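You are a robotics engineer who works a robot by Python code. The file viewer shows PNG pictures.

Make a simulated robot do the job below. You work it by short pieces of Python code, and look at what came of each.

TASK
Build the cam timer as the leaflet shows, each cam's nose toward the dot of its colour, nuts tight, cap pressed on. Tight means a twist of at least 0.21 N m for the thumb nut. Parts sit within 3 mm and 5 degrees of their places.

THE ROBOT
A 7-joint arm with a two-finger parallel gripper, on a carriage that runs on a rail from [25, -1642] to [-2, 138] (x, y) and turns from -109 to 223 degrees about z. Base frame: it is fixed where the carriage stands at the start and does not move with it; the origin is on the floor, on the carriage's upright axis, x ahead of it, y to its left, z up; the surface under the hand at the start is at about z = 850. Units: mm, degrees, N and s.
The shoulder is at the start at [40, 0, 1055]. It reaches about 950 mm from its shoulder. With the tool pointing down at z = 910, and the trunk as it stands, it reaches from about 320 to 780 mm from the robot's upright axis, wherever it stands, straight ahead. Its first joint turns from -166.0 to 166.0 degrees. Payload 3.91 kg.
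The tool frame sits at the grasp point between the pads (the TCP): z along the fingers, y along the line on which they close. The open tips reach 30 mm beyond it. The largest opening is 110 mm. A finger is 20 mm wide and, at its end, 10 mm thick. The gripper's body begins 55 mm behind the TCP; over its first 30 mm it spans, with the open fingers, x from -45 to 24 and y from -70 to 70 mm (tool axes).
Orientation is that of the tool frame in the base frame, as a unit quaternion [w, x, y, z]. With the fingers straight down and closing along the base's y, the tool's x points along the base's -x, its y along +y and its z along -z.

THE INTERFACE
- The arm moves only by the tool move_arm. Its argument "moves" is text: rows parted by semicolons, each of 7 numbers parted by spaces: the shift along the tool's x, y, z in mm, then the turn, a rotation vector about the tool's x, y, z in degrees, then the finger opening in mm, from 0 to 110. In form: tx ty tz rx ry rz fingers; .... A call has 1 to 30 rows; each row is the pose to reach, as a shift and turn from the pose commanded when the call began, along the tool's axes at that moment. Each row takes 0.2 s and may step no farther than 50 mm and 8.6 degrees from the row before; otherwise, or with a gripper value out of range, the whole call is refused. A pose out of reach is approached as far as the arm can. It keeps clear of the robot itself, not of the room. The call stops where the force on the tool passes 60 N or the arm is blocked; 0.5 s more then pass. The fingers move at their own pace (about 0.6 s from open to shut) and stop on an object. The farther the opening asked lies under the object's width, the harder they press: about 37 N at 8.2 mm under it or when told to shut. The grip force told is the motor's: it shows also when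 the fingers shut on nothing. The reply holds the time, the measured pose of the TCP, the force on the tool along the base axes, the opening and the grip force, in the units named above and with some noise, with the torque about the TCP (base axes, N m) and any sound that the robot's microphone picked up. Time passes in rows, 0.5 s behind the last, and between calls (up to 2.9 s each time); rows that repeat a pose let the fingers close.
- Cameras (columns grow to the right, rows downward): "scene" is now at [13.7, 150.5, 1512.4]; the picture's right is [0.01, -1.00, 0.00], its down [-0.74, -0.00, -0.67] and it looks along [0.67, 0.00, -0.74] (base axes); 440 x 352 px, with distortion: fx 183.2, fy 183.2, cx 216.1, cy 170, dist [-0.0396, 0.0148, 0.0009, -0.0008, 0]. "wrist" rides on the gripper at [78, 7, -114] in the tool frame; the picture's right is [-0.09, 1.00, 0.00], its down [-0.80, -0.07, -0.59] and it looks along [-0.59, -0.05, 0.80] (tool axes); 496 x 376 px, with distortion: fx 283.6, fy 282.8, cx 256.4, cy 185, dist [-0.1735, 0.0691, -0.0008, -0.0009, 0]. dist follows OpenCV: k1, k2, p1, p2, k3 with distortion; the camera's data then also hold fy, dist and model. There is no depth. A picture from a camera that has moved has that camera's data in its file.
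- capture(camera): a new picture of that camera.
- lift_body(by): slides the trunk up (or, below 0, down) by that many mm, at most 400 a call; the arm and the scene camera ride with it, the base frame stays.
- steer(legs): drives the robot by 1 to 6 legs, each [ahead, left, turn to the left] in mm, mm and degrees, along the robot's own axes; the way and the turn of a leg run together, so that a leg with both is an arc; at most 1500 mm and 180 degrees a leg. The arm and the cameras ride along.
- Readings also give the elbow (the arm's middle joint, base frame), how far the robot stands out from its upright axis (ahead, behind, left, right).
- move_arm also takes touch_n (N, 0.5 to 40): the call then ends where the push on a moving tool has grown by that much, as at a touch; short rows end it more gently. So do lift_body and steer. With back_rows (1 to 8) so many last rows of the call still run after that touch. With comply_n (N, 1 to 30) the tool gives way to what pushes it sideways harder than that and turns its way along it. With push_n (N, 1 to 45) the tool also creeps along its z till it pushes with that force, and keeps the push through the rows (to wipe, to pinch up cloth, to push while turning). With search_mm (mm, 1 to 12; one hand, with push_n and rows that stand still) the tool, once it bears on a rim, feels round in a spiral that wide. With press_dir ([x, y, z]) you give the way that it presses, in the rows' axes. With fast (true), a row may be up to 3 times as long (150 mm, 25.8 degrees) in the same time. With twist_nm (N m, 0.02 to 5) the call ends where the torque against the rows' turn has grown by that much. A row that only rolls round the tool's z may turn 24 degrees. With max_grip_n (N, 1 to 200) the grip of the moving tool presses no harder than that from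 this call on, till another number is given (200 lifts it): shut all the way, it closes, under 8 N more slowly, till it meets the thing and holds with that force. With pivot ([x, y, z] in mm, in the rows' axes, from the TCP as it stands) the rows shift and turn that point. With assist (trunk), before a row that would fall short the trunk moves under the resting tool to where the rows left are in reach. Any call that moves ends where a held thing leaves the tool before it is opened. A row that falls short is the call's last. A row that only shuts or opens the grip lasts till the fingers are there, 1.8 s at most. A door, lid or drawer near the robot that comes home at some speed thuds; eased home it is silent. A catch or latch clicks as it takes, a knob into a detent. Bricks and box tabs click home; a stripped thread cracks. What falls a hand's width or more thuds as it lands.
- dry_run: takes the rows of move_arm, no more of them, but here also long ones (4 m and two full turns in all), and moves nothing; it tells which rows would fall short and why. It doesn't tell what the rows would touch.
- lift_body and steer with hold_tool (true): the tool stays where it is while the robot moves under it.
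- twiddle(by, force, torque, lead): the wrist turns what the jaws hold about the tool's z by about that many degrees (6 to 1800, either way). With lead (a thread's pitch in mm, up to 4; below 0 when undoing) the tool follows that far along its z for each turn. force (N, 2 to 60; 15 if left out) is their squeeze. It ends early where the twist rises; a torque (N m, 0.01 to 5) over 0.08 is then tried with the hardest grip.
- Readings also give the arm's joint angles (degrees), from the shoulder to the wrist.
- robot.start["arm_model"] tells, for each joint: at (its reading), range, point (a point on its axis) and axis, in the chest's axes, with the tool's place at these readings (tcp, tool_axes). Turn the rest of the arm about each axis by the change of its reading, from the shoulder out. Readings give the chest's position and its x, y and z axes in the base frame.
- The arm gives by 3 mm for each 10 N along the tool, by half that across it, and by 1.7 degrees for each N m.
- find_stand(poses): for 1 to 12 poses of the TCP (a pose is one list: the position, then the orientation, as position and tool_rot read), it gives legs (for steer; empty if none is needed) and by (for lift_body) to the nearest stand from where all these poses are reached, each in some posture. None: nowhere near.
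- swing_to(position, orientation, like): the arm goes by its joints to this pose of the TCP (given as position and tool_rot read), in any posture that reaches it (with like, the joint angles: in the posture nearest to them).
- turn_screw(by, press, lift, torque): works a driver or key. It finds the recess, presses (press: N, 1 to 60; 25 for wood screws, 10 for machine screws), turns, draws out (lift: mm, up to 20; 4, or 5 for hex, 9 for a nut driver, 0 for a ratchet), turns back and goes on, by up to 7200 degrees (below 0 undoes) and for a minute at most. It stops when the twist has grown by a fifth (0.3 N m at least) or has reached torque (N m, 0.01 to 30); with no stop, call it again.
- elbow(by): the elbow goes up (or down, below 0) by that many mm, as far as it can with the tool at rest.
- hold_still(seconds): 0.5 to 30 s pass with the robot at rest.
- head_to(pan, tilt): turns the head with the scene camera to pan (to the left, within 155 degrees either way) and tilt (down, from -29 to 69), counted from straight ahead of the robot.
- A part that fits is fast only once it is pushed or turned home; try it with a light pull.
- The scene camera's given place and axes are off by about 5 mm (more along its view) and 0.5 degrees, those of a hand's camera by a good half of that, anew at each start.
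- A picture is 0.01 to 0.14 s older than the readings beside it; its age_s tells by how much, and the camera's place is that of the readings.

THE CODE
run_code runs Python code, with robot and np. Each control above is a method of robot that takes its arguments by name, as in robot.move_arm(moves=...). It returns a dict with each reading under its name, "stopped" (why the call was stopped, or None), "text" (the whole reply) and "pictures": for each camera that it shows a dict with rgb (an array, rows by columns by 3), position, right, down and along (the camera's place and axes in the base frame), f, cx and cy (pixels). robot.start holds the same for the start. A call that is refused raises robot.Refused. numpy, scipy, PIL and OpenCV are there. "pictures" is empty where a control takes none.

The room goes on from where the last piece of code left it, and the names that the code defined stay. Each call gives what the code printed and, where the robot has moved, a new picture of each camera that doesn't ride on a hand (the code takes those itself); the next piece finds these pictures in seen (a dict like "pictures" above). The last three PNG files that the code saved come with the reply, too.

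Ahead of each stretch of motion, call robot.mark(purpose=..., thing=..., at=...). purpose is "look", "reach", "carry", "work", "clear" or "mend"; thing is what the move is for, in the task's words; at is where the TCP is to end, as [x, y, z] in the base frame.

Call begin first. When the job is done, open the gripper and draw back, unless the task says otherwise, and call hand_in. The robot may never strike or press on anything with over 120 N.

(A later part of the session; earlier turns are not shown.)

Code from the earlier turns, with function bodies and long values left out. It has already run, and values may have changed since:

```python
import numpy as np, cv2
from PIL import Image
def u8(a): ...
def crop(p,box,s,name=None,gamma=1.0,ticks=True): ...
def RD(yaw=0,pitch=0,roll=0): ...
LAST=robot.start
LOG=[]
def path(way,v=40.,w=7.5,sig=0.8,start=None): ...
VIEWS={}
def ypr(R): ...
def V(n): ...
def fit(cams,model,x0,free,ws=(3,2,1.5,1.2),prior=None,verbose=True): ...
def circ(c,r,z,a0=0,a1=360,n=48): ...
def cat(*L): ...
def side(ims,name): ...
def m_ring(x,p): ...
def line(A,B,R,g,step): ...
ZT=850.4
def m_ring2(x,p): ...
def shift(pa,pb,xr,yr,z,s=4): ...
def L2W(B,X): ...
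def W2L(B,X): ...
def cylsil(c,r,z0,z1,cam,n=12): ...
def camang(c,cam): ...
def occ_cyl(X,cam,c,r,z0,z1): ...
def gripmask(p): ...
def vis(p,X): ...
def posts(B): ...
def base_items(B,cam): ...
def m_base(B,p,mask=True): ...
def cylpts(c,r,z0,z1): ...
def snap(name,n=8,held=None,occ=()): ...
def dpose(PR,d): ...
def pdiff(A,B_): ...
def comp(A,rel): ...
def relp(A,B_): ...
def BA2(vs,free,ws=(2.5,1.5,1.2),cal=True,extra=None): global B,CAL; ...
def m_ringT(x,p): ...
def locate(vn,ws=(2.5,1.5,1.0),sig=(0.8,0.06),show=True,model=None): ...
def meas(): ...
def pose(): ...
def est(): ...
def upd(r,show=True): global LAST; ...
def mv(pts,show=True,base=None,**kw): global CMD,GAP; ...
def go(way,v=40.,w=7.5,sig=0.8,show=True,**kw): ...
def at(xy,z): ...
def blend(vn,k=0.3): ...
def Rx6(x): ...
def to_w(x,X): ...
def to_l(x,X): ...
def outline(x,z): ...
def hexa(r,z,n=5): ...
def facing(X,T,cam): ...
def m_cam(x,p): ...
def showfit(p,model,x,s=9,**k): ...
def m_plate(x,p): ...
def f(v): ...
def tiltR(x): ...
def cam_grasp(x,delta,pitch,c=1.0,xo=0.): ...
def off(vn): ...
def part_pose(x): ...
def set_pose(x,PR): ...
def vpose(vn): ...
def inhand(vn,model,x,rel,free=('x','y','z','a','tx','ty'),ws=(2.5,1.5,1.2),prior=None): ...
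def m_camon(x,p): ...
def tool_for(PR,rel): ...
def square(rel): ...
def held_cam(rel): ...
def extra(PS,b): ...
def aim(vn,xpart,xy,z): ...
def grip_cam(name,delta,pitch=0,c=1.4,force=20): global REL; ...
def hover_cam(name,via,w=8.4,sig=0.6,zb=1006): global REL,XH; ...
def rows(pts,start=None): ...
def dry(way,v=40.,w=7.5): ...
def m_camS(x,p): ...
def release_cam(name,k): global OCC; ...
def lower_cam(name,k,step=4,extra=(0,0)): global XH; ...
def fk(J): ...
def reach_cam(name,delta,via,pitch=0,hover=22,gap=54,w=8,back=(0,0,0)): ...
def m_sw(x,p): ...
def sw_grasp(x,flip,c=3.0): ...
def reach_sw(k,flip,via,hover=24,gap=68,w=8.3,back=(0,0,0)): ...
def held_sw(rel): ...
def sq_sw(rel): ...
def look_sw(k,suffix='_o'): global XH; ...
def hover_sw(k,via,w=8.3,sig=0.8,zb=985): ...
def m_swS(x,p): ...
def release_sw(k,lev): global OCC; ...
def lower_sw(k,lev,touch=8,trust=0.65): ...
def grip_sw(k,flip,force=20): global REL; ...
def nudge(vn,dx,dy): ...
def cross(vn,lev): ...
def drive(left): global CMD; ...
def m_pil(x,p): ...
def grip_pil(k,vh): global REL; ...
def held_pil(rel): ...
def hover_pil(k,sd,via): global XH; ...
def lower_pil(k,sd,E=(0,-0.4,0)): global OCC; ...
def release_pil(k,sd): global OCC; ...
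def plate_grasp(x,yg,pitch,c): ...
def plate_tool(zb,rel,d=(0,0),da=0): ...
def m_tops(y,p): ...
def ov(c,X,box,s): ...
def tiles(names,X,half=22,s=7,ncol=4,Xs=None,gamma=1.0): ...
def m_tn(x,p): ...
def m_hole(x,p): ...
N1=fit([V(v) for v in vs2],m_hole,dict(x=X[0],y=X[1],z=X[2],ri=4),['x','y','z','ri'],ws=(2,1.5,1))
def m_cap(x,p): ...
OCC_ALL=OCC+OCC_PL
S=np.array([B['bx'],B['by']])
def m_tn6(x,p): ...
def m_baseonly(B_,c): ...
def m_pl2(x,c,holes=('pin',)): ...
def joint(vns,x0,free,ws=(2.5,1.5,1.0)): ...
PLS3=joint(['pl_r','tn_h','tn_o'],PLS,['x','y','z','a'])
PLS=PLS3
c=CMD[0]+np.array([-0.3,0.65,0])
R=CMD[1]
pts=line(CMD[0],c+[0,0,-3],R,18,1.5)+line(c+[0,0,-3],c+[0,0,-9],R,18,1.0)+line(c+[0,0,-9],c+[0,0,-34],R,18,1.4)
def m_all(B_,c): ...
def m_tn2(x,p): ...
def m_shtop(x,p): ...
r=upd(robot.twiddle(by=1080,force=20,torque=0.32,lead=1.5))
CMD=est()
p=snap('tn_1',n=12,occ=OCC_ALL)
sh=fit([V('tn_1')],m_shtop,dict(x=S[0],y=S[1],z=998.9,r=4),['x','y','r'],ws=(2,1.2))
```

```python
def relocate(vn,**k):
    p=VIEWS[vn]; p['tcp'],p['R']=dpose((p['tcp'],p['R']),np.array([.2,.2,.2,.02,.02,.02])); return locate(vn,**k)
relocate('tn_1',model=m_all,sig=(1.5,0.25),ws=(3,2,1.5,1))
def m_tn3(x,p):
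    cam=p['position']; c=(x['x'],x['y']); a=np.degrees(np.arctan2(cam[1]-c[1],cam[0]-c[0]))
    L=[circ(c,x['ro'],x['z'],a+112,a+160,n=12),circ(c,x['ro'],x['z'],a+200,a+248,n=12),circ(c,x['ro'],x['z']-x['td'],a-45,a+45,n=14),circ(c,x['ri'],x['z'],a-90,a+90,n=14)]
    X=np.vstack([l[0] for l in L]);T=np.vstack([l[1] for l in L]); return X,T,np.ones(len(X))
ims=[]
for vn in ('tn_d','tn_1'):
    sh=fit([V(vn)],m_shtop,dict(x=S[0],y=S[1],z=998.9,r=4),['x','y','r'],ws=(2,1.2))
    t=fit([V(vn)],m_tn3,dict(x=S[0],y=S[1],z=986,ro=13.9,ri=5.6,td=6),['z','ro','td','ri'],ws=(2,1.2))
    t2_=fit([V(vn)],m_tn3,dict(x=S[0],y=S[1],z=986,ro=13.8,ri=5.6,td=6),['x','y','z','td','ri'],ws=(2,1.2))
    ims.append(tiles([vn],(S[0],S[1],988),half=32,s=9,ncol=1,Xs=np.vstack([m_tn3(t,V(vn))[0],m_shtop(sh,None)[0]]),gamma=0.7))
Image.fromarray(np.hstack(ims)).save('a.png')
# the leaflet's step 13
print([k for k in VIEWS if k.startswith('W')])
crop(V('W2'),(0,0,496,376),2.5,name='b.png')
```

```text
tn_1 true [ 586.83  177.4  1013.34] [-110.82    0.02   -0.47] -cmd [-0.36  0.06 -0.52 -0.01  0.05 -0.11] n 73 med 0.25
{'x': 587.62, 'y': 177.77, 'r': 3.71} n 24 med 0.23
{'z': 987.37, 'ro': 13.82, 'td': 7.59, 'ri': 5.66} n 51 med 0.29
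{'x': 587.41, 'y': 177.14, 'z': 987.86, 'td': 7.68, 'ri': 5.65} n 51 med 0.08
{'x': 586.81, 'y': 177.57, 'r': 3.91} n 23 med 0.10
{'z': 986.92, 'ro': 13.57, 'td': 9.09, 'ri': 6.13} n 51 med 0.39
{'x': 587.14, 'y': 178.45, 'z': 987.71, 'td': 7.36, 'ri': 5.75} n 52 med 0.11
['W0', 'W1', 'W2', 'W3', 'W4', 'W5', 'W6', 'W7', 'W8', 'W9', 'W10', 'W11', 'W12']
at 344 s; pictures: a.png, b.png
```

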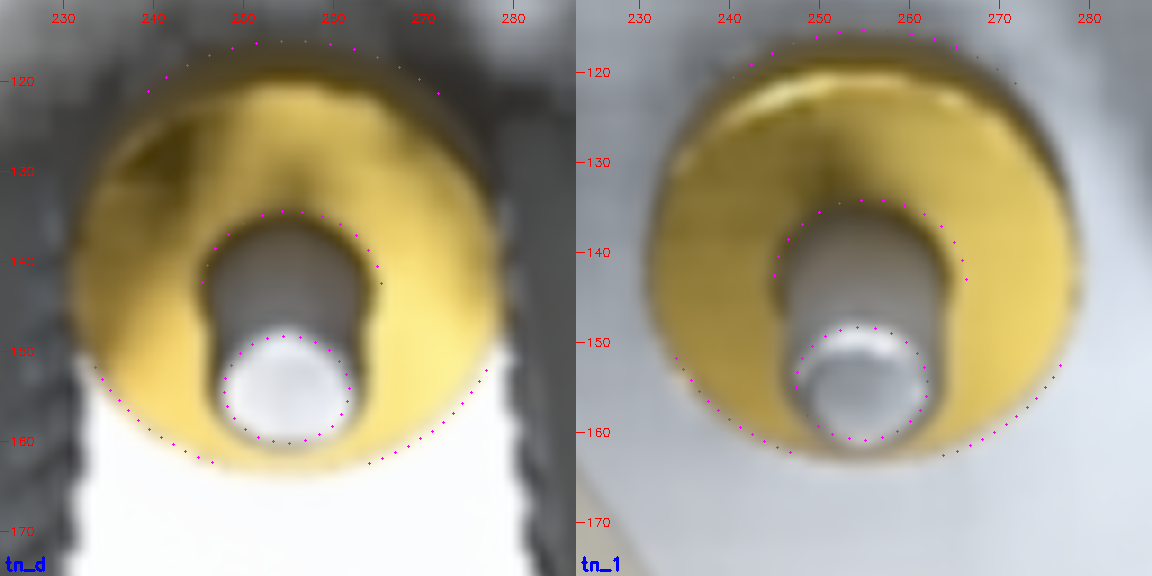

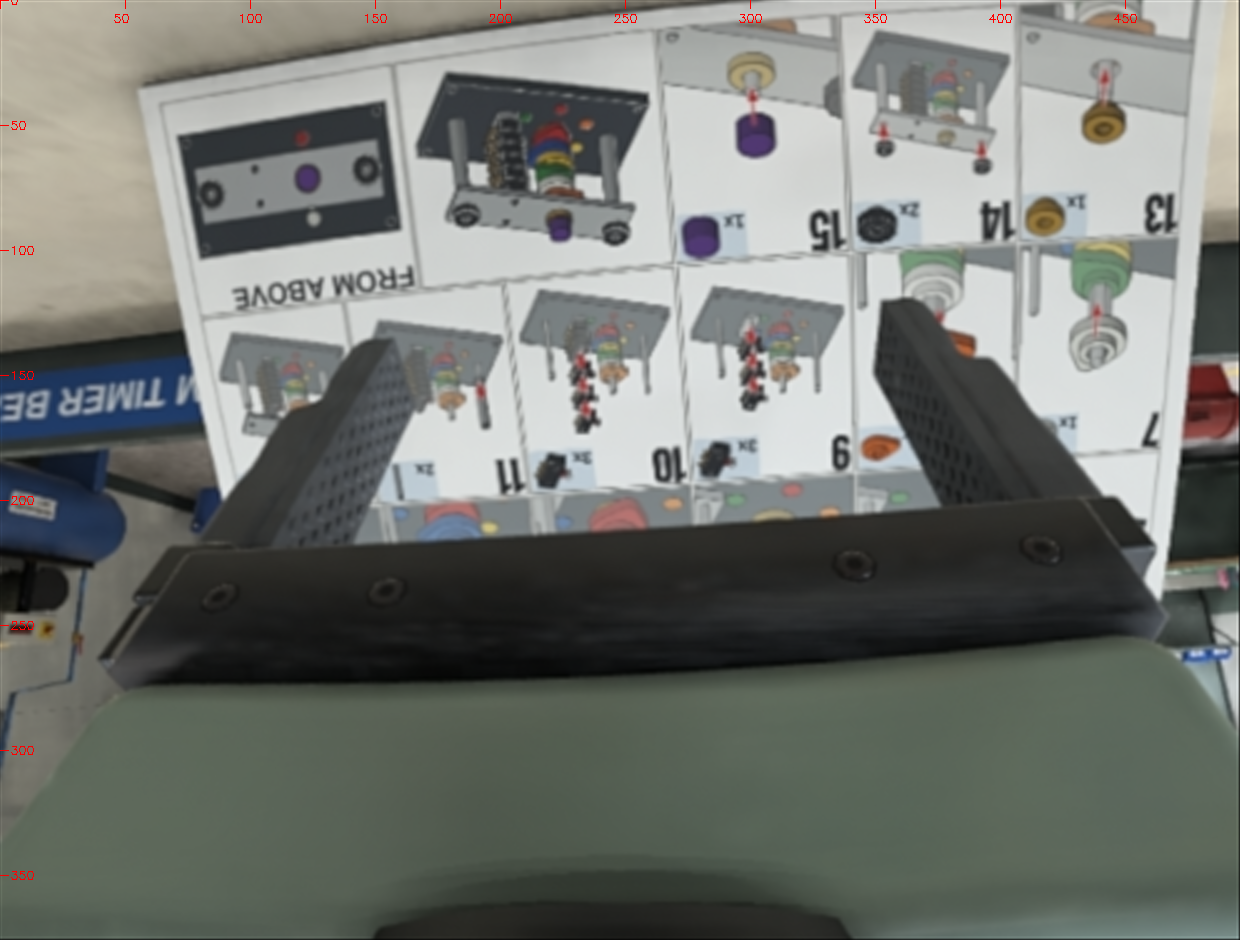

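```python
im=crop(V('W2'),(150,0,490,110),5,ticks=False)[::-1,::-1]
a=crop(V('W2'),(400,0,485,105),10,ticks=False)[::-1,::-1]; b=crop(V('W2'),(262,0,347,105),10,ticks=False)[::-1,::-1]
Image.fromarray(np.hstack([a,b])).save('a.png')
a=crop(V('W2'),(335,0,410,105),10,ticks=False)[::-1,::-1]; b=crop(V('W2'),(160,5,265,110),10,ticks=False)[::-1,::-1]
Image.fromarray(np.hstack([a,b])).save('b.png')
for l in LOG[-3:]: print(l['time'],l['position'],l['force'])
```

```text
281.5 [587.8, 177.2, 1044.0] [0.4, -0.8, -0.7]
287.6 [587.4, 178.7, 1013.7] [0.8, 0.3, -0.5]
343.9 [587.0, 178.2, 1014.0] [0.8, 0.1, 0.0]
at 344 s; pictures: a.png, b.png
```

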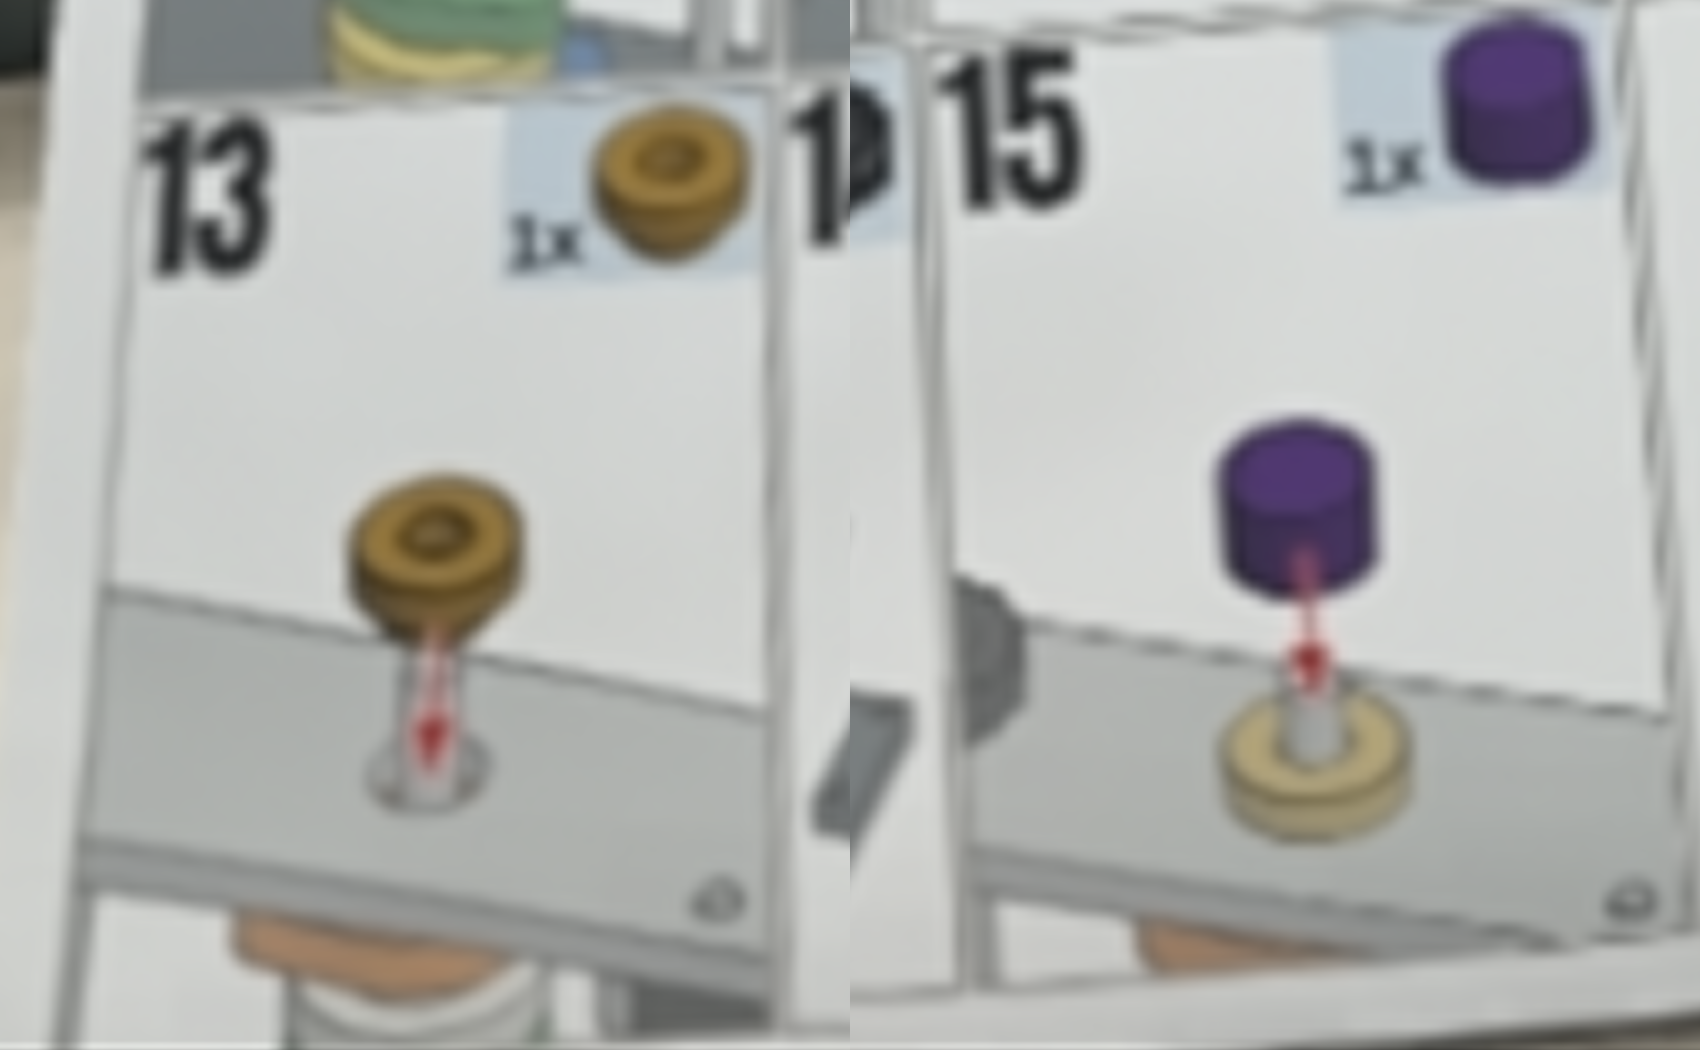

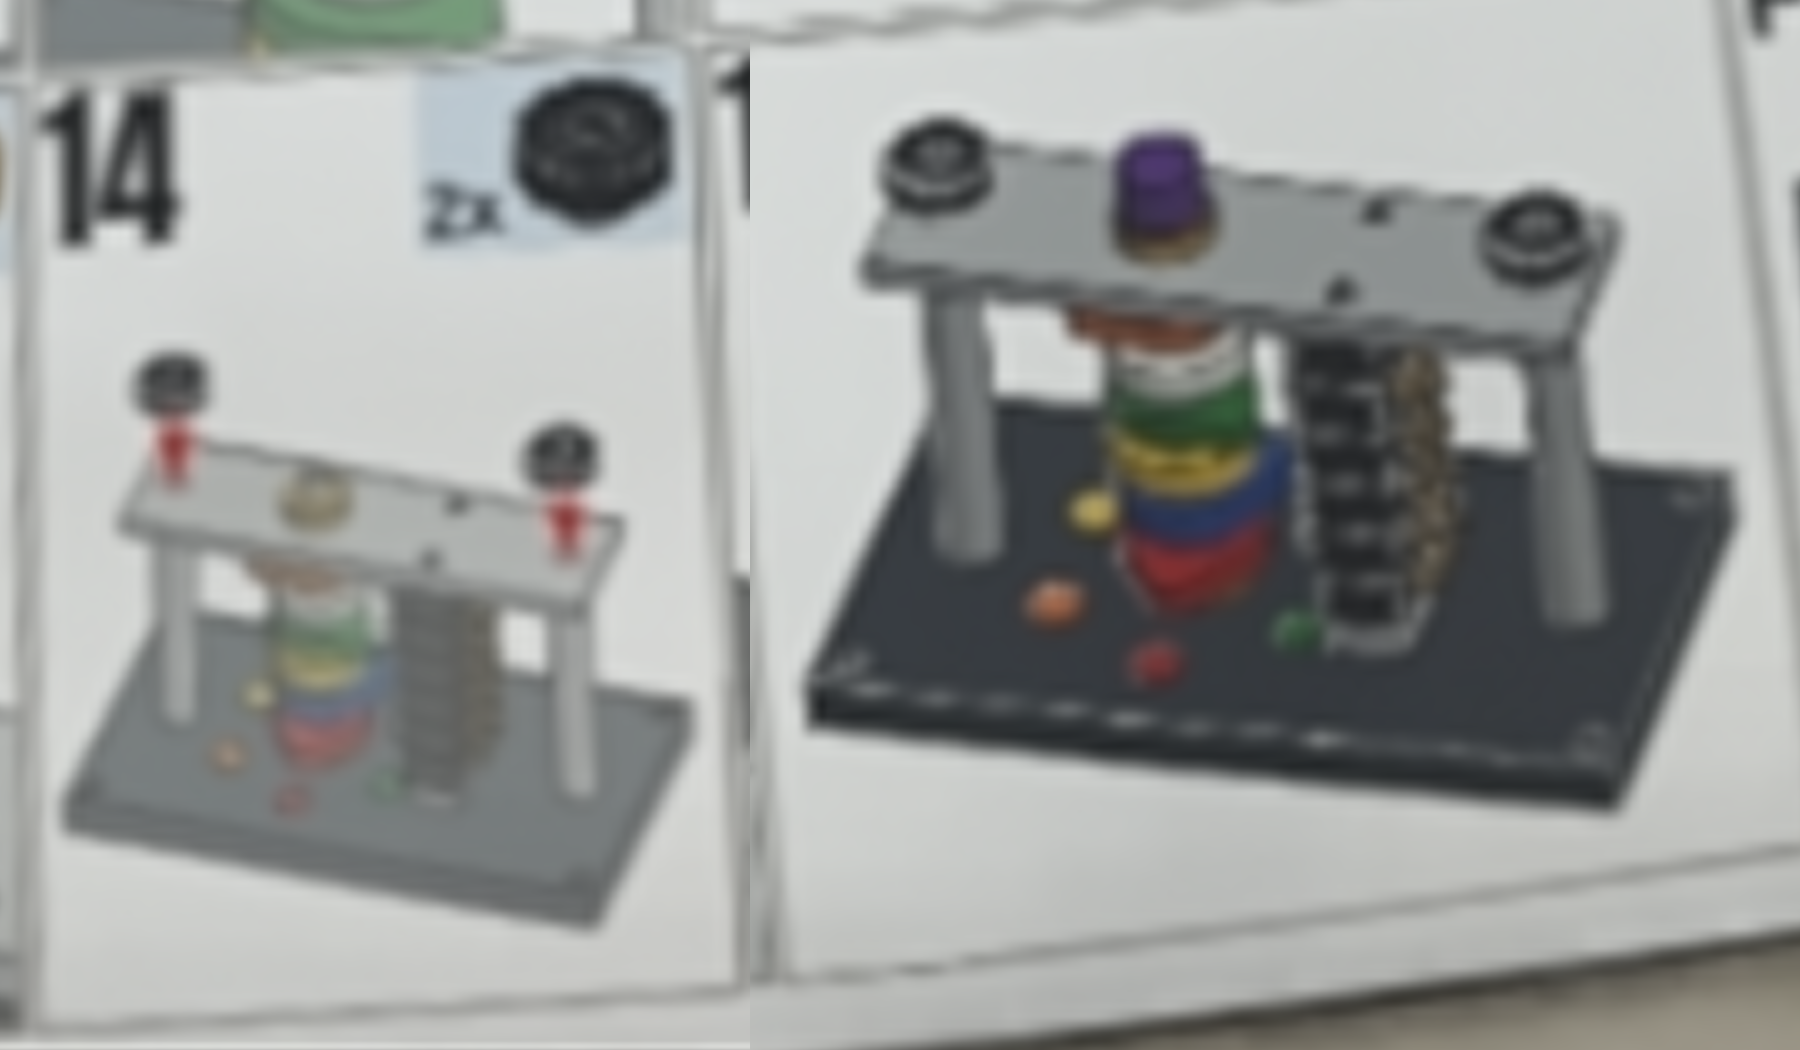

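```python
CMD=vpose('tn_1'); print(CMD[0],ypr(CMD[1]))
def spin(y0,y1,P0,P1,g0,g1,step=20.,R0=None):
    """rows that roll from yaw y0 to y1, eased at both ends"""
    n=int(np.ceil(abs(y1-y0)/step))+1; w=np.ones(n); w[0]=w[-1]=0.5; s=np.cumsum(w)/w.sum()
    return [(np.asarray(P0)+(np.asarray(P1)-P0)*t,RD(y0+(y1-y0)*t),g0+(g1-g0)*t) for t in s]
robot.mark(purpose='mend',thing='thumb nut',at=[float(S[0]),float(S[1]),1012.])
y0=ypr(CMD[1])[0]; Pn=at(S,1012.0)
pts=[(CMD[0]+(Pn-CMD[0])*0.5,RD(y0+3),40),(Pn,RD(y0+10),38)]+spin(y0+10,150,Pn,Pn,38,38,22)
print(robot.dry_run(moves=rows(pts,CMD))['text'])
r=mv(pts)
p=snap('tn_2',n=12,occ=OCC_ALL); blend('tn_2'); VIEWS['tn_2']['wocc']=[(S,14.5,978,989)]
relocate('tn_2',model=m_all,sig=(1.2,0.15),ws=(3,2,1.5,1))
sh=fit([V('tn_2'),V('tn_1')],m_shtop,dict(x=S[0],y=S[1],z=998.9,r=4),['x','y','z','r'],ws=(2,1.2))
t=fit([V('tn_2'),V('tn_1')],m_tn3,dict(x=S[0],y=S[1],z=987,ro=13.9,ri=5.6,td=7),['x','y','z','ro','td','ri'],ws=(2,1.2))
Image.fromarray(u8(p['rgb'])).resize((1240,940),Image.BICUBIC).save('w.png')
```

```text
[ 586.83  177.4  1013.34] [-110.82    0.02   -0.47]
every row is in reach
t 347.3 pos [ 587.32  176.7  1012.45] ypr [150.53  -0.13  -0.03] F [0.1, -0.3, -0.6] T [-0.01, 0.0, 0.01] gap 37.6 gf 0.0 J [20.8, 40.5, 35.8, 94.6, -28.0, 54.1, -125.5] {}
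   meas-cmd [ 0.12 -0.8   0.45 -0.04 -0.12  0.53]
tn_2 true [ 587.51  177.04 1012.05] [150.45  -0.06  -0.21] -cmd [ 0.3  -0.46  0.05  0.15 -0.16  0.45] n 156 med 0.20
{'x': 586.86, 'y': 177.69, 'z': 999.12, 'r': 3.87} n 44 med 0.17
{'x': 586.71, 'y': 177.68, 'z': 985.99, 'ro': 13.97, 'td': 7.16, 'ri': 5.77} n 96 med 0.10
at 347 s; pictures: scene, w.png
```

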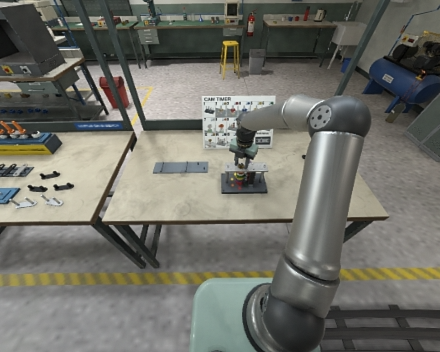

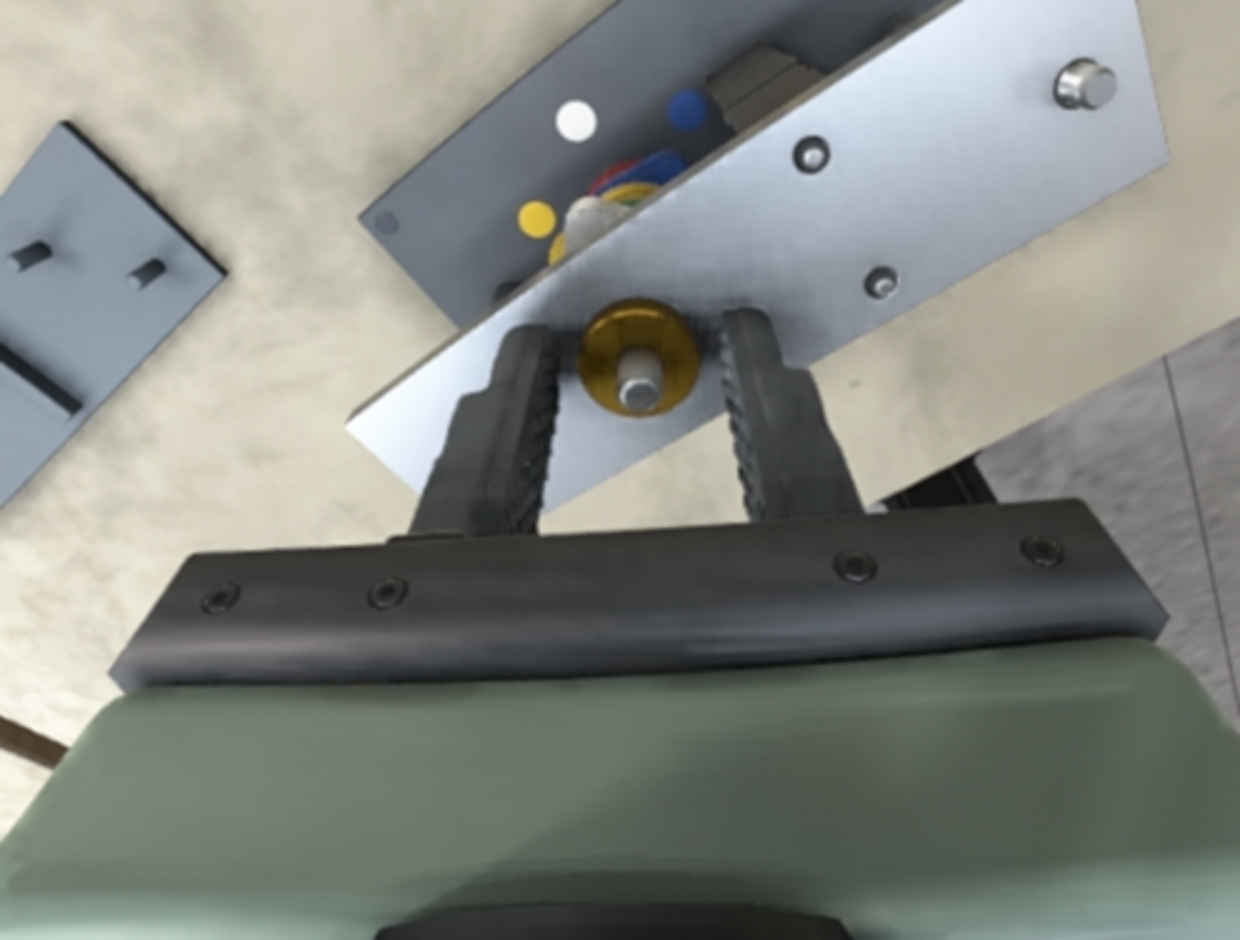

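```python
robot.mark(purpose='work',thing='thumb nut',at=[float(S[0]),float(S[1]),1010.6])
P1=CMD[0]+np.array([-0.5,0.5,-1.3])
r=mv([(P1,RD(150),36),(P1,RD(150),30),(P1,RD(150),15),(P1,RD(150),15)],max_grip_n=30)
p=snap('tn_3',n=8,occ=OCC_ALL); blend('tn_3')
pts=spin(150,-130,P1,P1+[0.3,-0.3,0],15,15,10.5); print(len(pts))
r=mv(pts,push_n=6,twist_nm=0.25); print(r['text'])
p=snap('tn_4',n=8,occ=OCC_ALL); blend('tn_4')
Image.fromarray(np.hstack([crop(V(v),(215,105,295,185),8) for v in ('tn_3','tn_4')])).save('a.png')
Image.fromarray(u8(p['rgb'])).resize((1240,940),Image.BICUBIC).save('w.png')
```

```text
t 348.6 pos [ 586.57  177.1  1010.42] ypr [150.47  -0.15  -0.09] F [0.4, 0.2, 0.3] T [-0.02, 0.01, 0.01] gap 26.7 gf 27.6 J [20.8, 40.4, 35.7, 95.0, -28.0, 53.7, -125.3] {'mean force': [-0.21, -0.02, -0.1]}
   meas-cmd [-0.13 -0.9  -0.28 -0.   -0.18  0.47]
28
t 354.6 pos [ 586.41  177.74 1009.98] ypr [-130.07   -0.22    0.18] F [0.5, -0.8, 3.2] T [-0.02, 0.01, 0.02] gap 26.7 gf 28.2 J [-26.1, 39.1, -30.7, 95.1, 24.0, 52.2, 116.0] {}
   meas-cmd [-0.59  0.04 -0.72  0.05 -0.28 -0.07]
time: 354.6
position: [587.3, 178.2, 1010.5]
tool_rot: [0.0, 0.906, 0.422, 0.002]
force: [0.5, -0.8, 3.2]
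wrist_torque: [-0.02, 0.01, 0.02]
finger_gap: 26.7
gripper_force: 28.2
joint angles: [-26.1, 39.1, -30.7, 95.1, 24.0, 52.2, 116.0]
elbow: [284.6, 238.3, 1405.7]
joints allow a turn about the tool's z of: [80.0, -350.0]
trunk travel left (down, up): [-577.0, 13.0]
robot x, y, heading: [-1.3, 141.5, -0.2]
stands out: [668.0, 209.0, 241.0, 1992.0]
chest position: [-2.2, 138.3, 1131.6]
chest axes: [[1.0, -0.0041, 0.0002], [0.0041, 1.0, 0.0], [-0.0002, 0.0, 1.0]]
head pan, tilt: [0.4, 47.9]
at 355 s; pictures: scene, a.png, w.png
```

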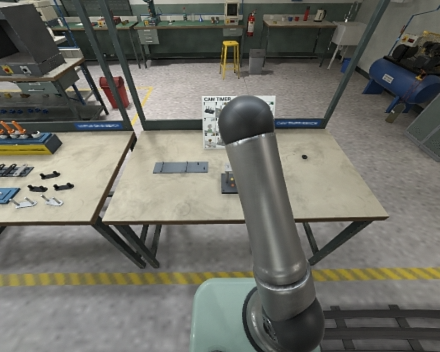

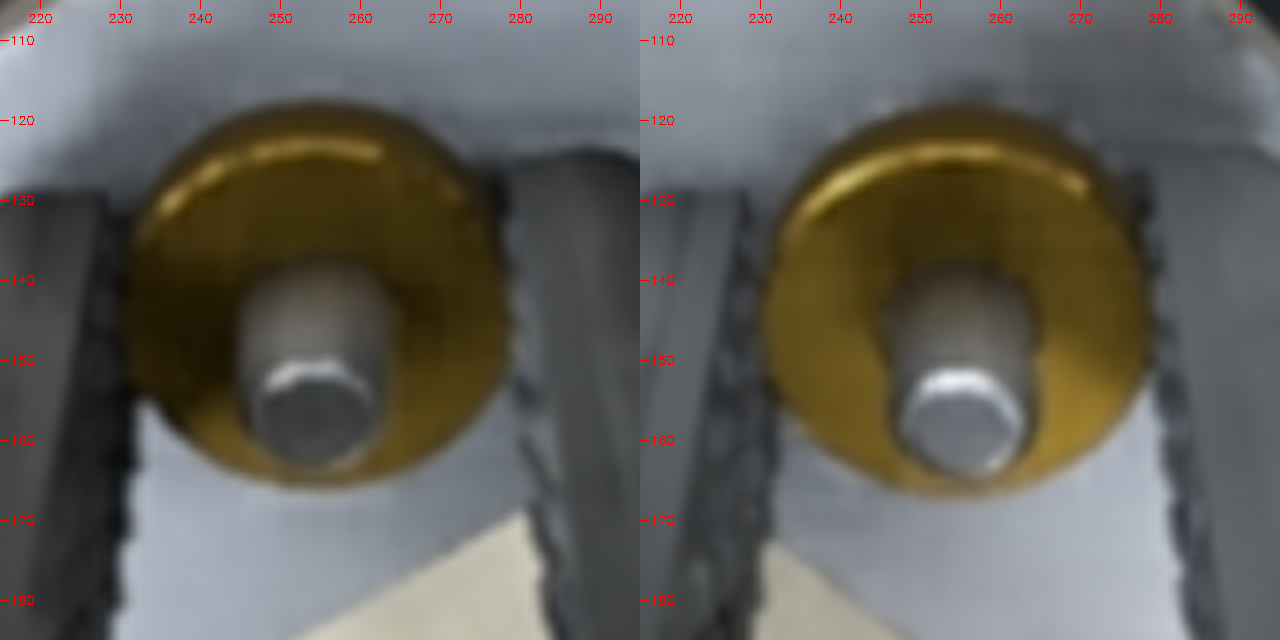

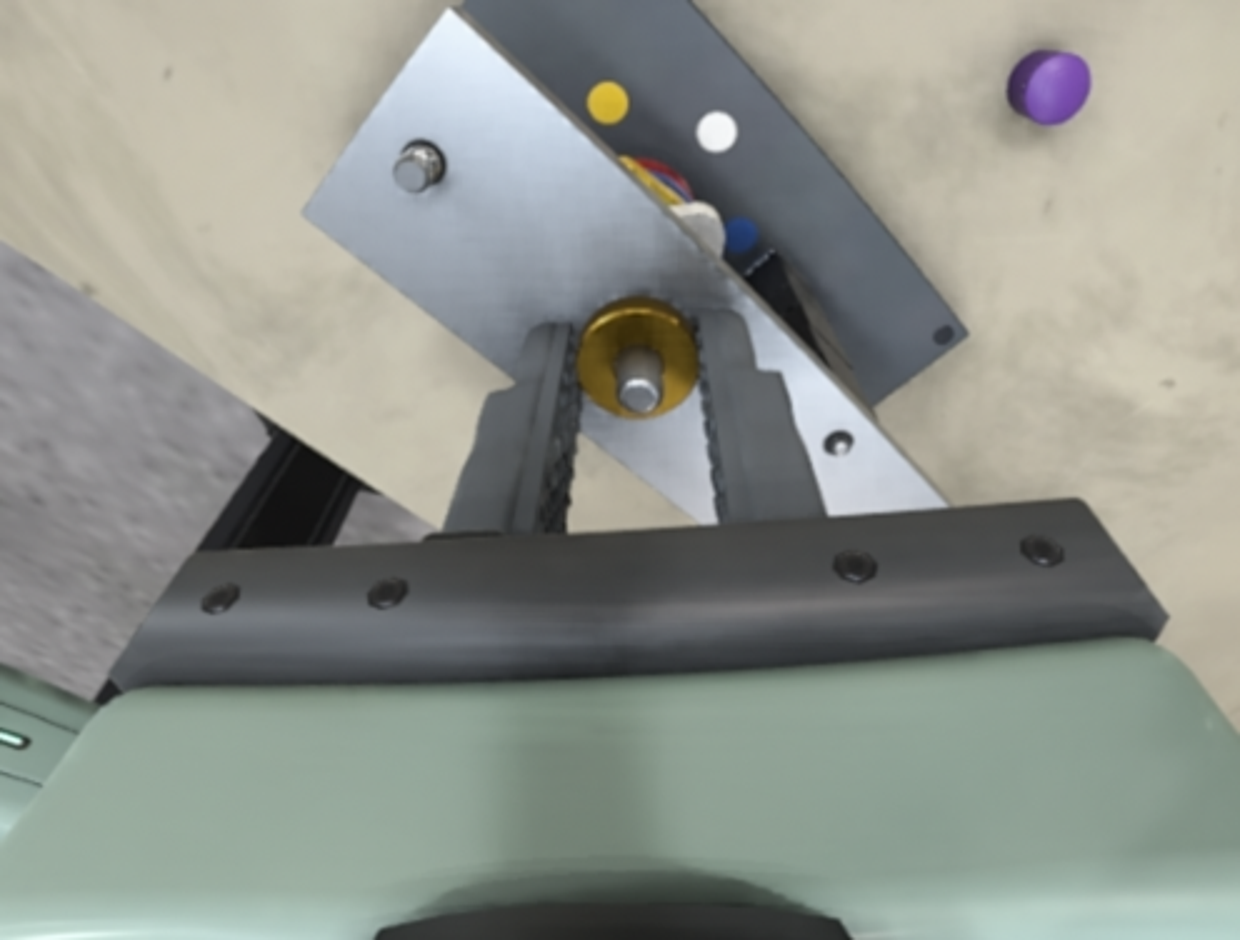

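```python
VIEWS['tn_4']['wocc']=[(S,14.5,978,989)]; relocate('tn_4',model=m_all,sig=(1.2,0.15),ws=(3,2,1.5,1))
CMD=(np.r_[CMD[0][:2],vpose('tn_4')[0][2]-1.0],CMD[1])
c=CMD[0]
r=mv(line(c,c+[0,0,3.6],CMD[1],15,0.6)+[(c+[0,0,3.6],CMD[1],15)]*2,touch_n=9); print(r['text'][:250])
p=snap('tn_5',n=8,occ=OCC_ALL); blend('tn_5')
Image.fromarray(np.hstack([crop(V(v),(215,105,295,185),8) for v in ('tn_4','tn_5')])).save('a.png')
```

```text
tn_4 true [ 586.39  177.28 1009.99] [-129.99   -0.17    0.18] -cmd [-0.61 -0.42 -0.71  0.01 -0.24  0.01] n 110 med 0.29
t 356.3 pos [ 586.66  177.41 1011.69] ypr [-129.72   -0.12    0.32] F [0.8, -0.5, 0.2] T [0.01, 0.01, 0.0] gap 26.7 gf 27.7 J [-26.2, 38.9, -30.7, 95.0, 23.7, 52.4, 115.9] {'mean force': [0.17, -0.87, -0.34]}
   meas-cmd [-0.34 -0.29 -0.9  -0.11 -0.32  0.28]
time: 356.3
position: [587.3, 177.6, 1012.4]
tool_rot: [0.002, 0.905, 0.425, 0.002]
force: [0.8, -0.5, 0.2]
mean force: [0.17, -0.87, -0.34]
wrist_torque: [0.01, 0.01, 0.0]
finger_gap: 26.7
gripper_force: 27.7
joint angles: [-26.2, 38.9, -30.7, 95.0,
at 356 s; pictures: scene, a.png
```

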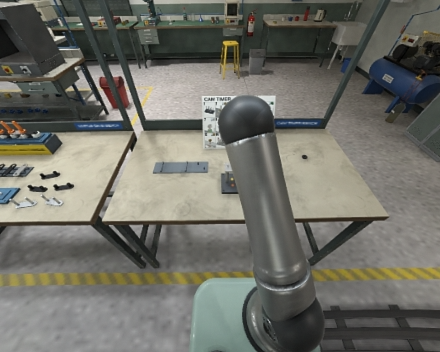

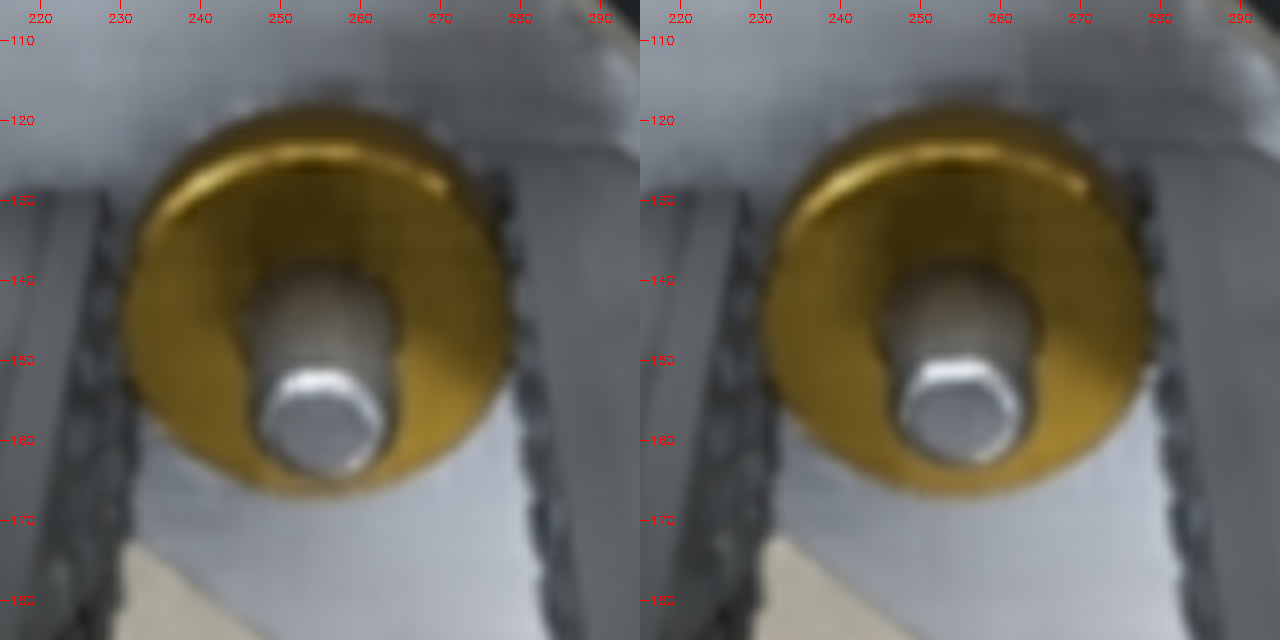

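```python
robot.mark(purpose='carry',thing='brass bush',at=[float(S[0]),float(S[1]),1010.])
c=CMD[0]
r=mv(line(c,c+[0,0,-8.5],CMD[1],15,0.85),touch_n=14); print(r['text'][:250])
p=snap('tn_6',n=8,occ=OCC_ALL); blend('tn_6')
Image.fromarray(np.hstack([crop(V(v),(215,105,295,185),8) for v in ('tn_4','tn_6')])).save('a.png')
```

```text
t 358.5 pos [ 587.31  176.55 1009.38] ypr [-129.64   -0.3     0.28] F [-1.3, -1.2, 13.1] T [-0.01, 0.09, 0.02] gap 26.7 gf 28.4 J [-26.0, 39.2, -30.6, 94.9, 24.0, 52.1, 115.7] {}
   meas-cmd [ 0.3  -1.15  5.29  0.05 -0.41  0.36]
time: 358.5
position: [587.8, 176.0, 1009.6]
tool_rot: [0.0, 0.905, 0.425, 0.003]
force: [-1.3, -1.2, 13.1]
wrist_torque: [-0.01, 0.09, 0.02]
finger_gap: 26.7
gripper_force: 28.4
joint angles: [-26.0, 39.2, -30.6, 94.9, 24.0, 52.1, 115.7]
elbow: [284
at 359 s; pictures: scene, a.png
```

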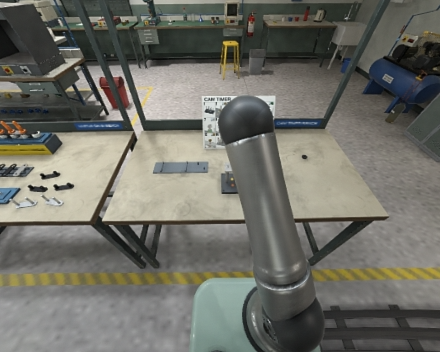

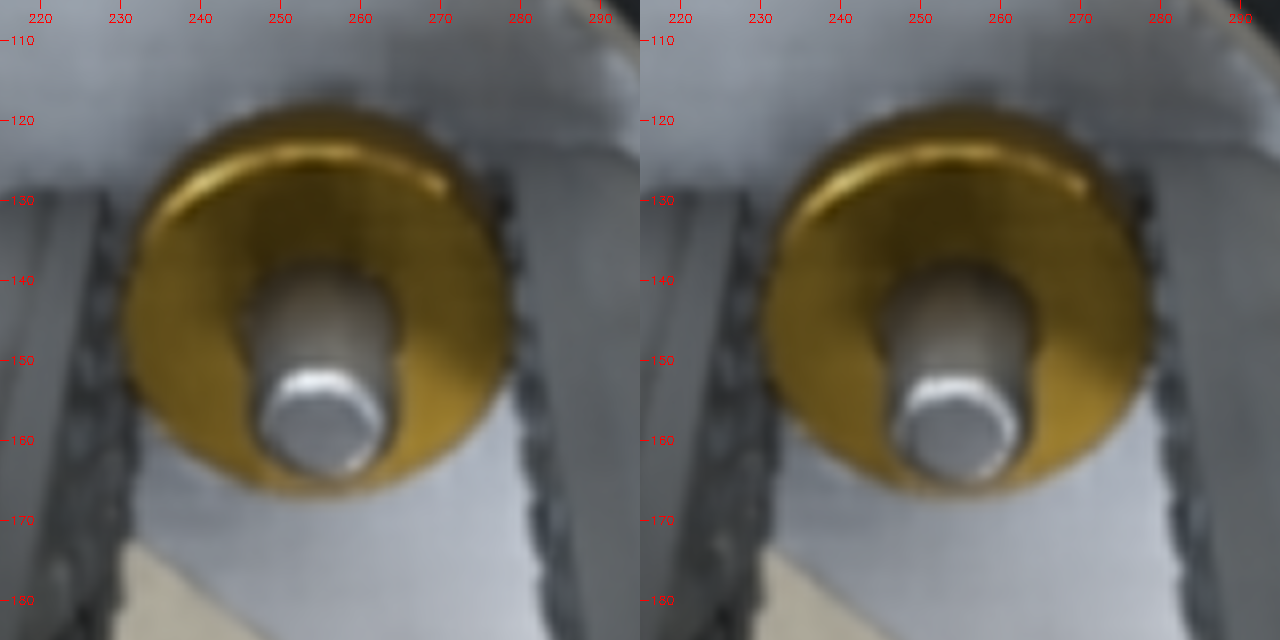

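```python
def m_nut(x,p):
    cam=p['position']; c=(x['x'],x['y']); a=np.degrees(np.arctan2(cam[1]-c[1],cam[0]-c[0]))
    L=[circ(c,x['ri'],x['z'],n=24),circ(c,x['ro'],x['z']-x['dz'],a+95,a+265,n=36),circ(c,x['ro'],x['z']-x['td'],a-85,a+85,n=36)]
    X=np.vstack([l[0] for l in L]);T=np.vstack([l[1] for l in L]); return X,T,vis(p,X)*np.r_[np.ones(24),0.6*np.ones(72)]
vs2=['blue_o','green_o','orange_o','sw5_o','sw2_o','p2_o','pl_r','tn_d','tn_o','tn_1']
N1=fit([V(v) for v in vs2],m_nut,dict(N1,ro=14.8,dz=1,td=10),['x','y','z','ri','ro','dz','td'],ws=(2.5,1.5,1.2))
Image.fromarray(tiles(['green_o','sw5_o','p2_d','pl_r','tn_d','tn_o','tn_1','blue_o'],(788,128,860),half=26,s=6,gamma=0.6,Xs=lambda c:m_nut(N1,c)[0])).save('a.png')
vs3=['yellow_o','green_o','orange_o','sw5_o','sw2_o','p1_o','p1_d','p2_o','pl_r','tn_h','tn_d','tn_1','tn_4']
CP=fit([V(v) for v in vs3],m_cap,dict(x=724.5,y=106.5,z=866,ro=11.5,rb=11.5,zb=ZT),['x','y','z','ro','rb'],ws=(2.5,1.5,1))
Image.fromarray(tiles(['green_o','sw5_o','p1_d','pl_r','tn_h','tn_d','tn_1','tn_4'],(724,106,860),half=26,s=6,Xs=lambda c:m_cap(CP,c)[0])).save('b.png')
```

```text
{'x': 788.15, 'y': 128.91, 'z': 866.86, 'ri': 3.98, 'ro': 14.82, 'dz': 0.9, 'td': 9.71} n 922 med 0.18
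{'x': 725.36, 'y': 106.4, 'z': 866.03, 'ro': 11.7, 'rb': 11.65} n 615 med 0.17
at 359 s; pictures: a.png, b.png
```

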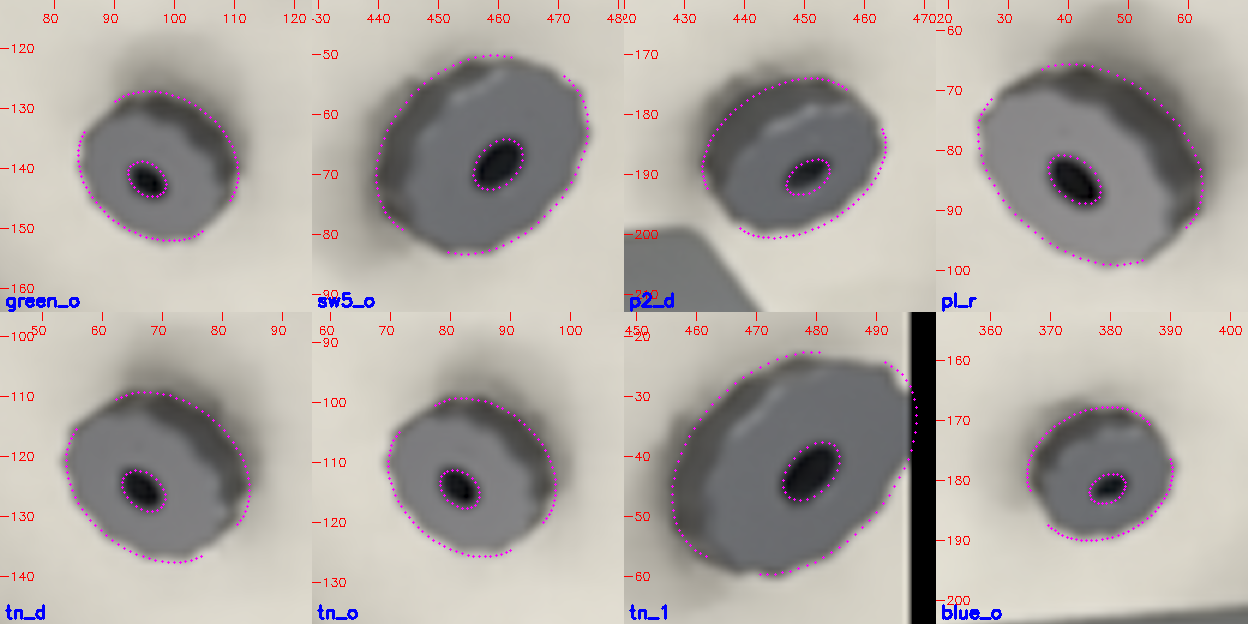

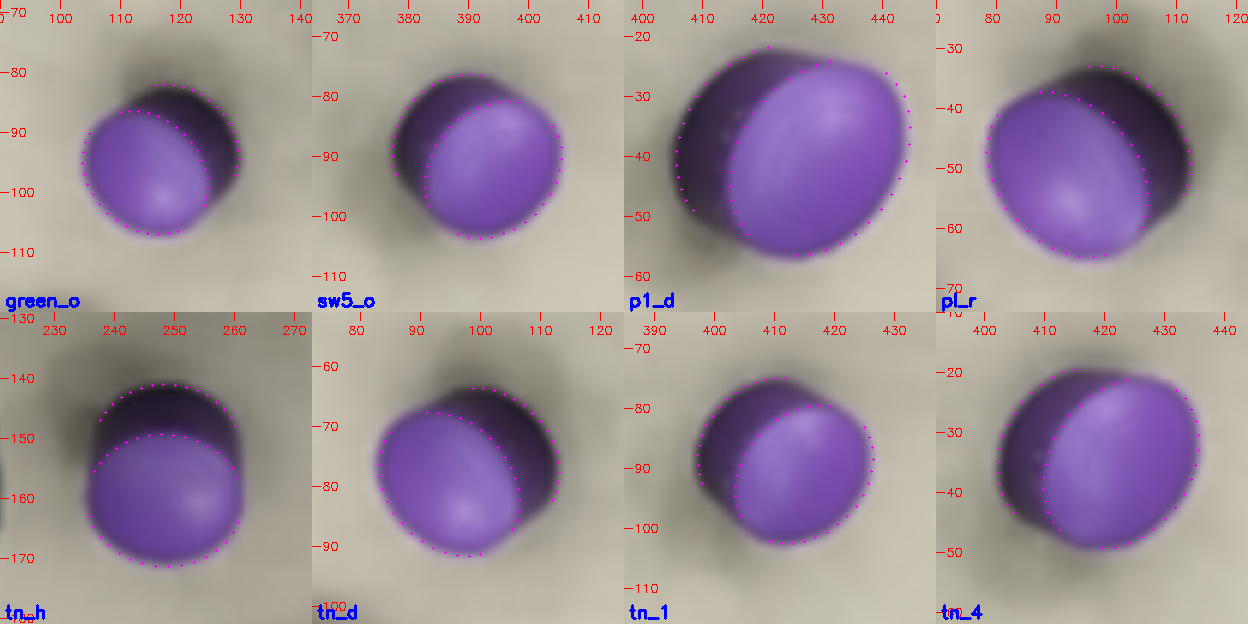

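```python
RN=RD(0,4); NC=np.array([N1['x'],N1['y'],ZT+11.3]); GN=NC-RN@np.array([0,0,23.]); print(GN)
c=CMD[0]+[0,0,5.0]
way=[(at(c,1042),RD(-128),42),([650,160,1040],RD(-85),44),([740,135,975],RD(-25,3),46),(GN+[-3,0,45],RN,46),(GN+[-2,0,28],RN,46,15)]
st=CMD; pts=[(c,CMD[1],15),(c,CMD[1],36),(c+[0,0,1],CMD[1],40)]
GAP=40; rest=path(way,start=(c+[0,0,1],CMD[1])); print(len(rest))
allp=pts+rest
t=robot.dry_run(moves=rows(allp[:29]+[(GN,RN,46)],CMD))['text']; print(t)
if 'every row is in reach' in t:
    robot.mark(purpose='clear',thing='brass bush',at=[float(c[0]),float(c[1]),1042.])
    r=mv(pts)
    robot.mark(purpose='reach',thing='thumb nut',at=[float(v) for v in GN])
    go(way)
    p=snap('n1_h',n=10); blend('n1_h')
    n1=fit([V('n1_h')],m_nut,N1,['x','y'],ws=(3,2,1.2)); print(off('n1_h'))
    Image.fromarray(u8(p['rgb'])).resize((1240,940),Image.BICUBIC).save('w.png')
    Image.fromarray(tiles(['n1_h'],NC,half=40,s=10,ncol=1,gamma=0.6,Xs=lambda c:m_nut(n1,c)[0])).save('a.png')
```

```text
[786.54 128.91 884.64]
22
every row is in reach
t 359.4 pos [ 587.52  177.64 1009.56] ypr [-129.68   -0.23    0.24] F [0.3, -0.3, 0.2] T [0.01, 0.01, 0.04] gap 40.1 gf 0.1 J [-26.0, 39.1, -30.5, 95.0, 24.0, 52.2, 115.7] {}
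   meas-cmd [ 0.51 -0.06 -0.53  0.03 -0.33  0.32]
t 364.1 pos [785.22 130.33 913.09] ypr [0.13 4.11 0.16] F [0.1, 1.4, -0.1] T [0.02, -0.01, -0.02] gap 46.0 gf 0.1 J [0.1, 76.0, -1.6, 31.0, 1.9, 69.0, -1.3] {}
   meas-cmd [ 0.68  1.41  0.44  0.16 -0.11  0.14]
{'x': 787.89, 'y': 128.96} n 92 med 0.29
[-0.48 -0.99 -0.31]
at 364 s; pictures: scene, w.png, a.png
```

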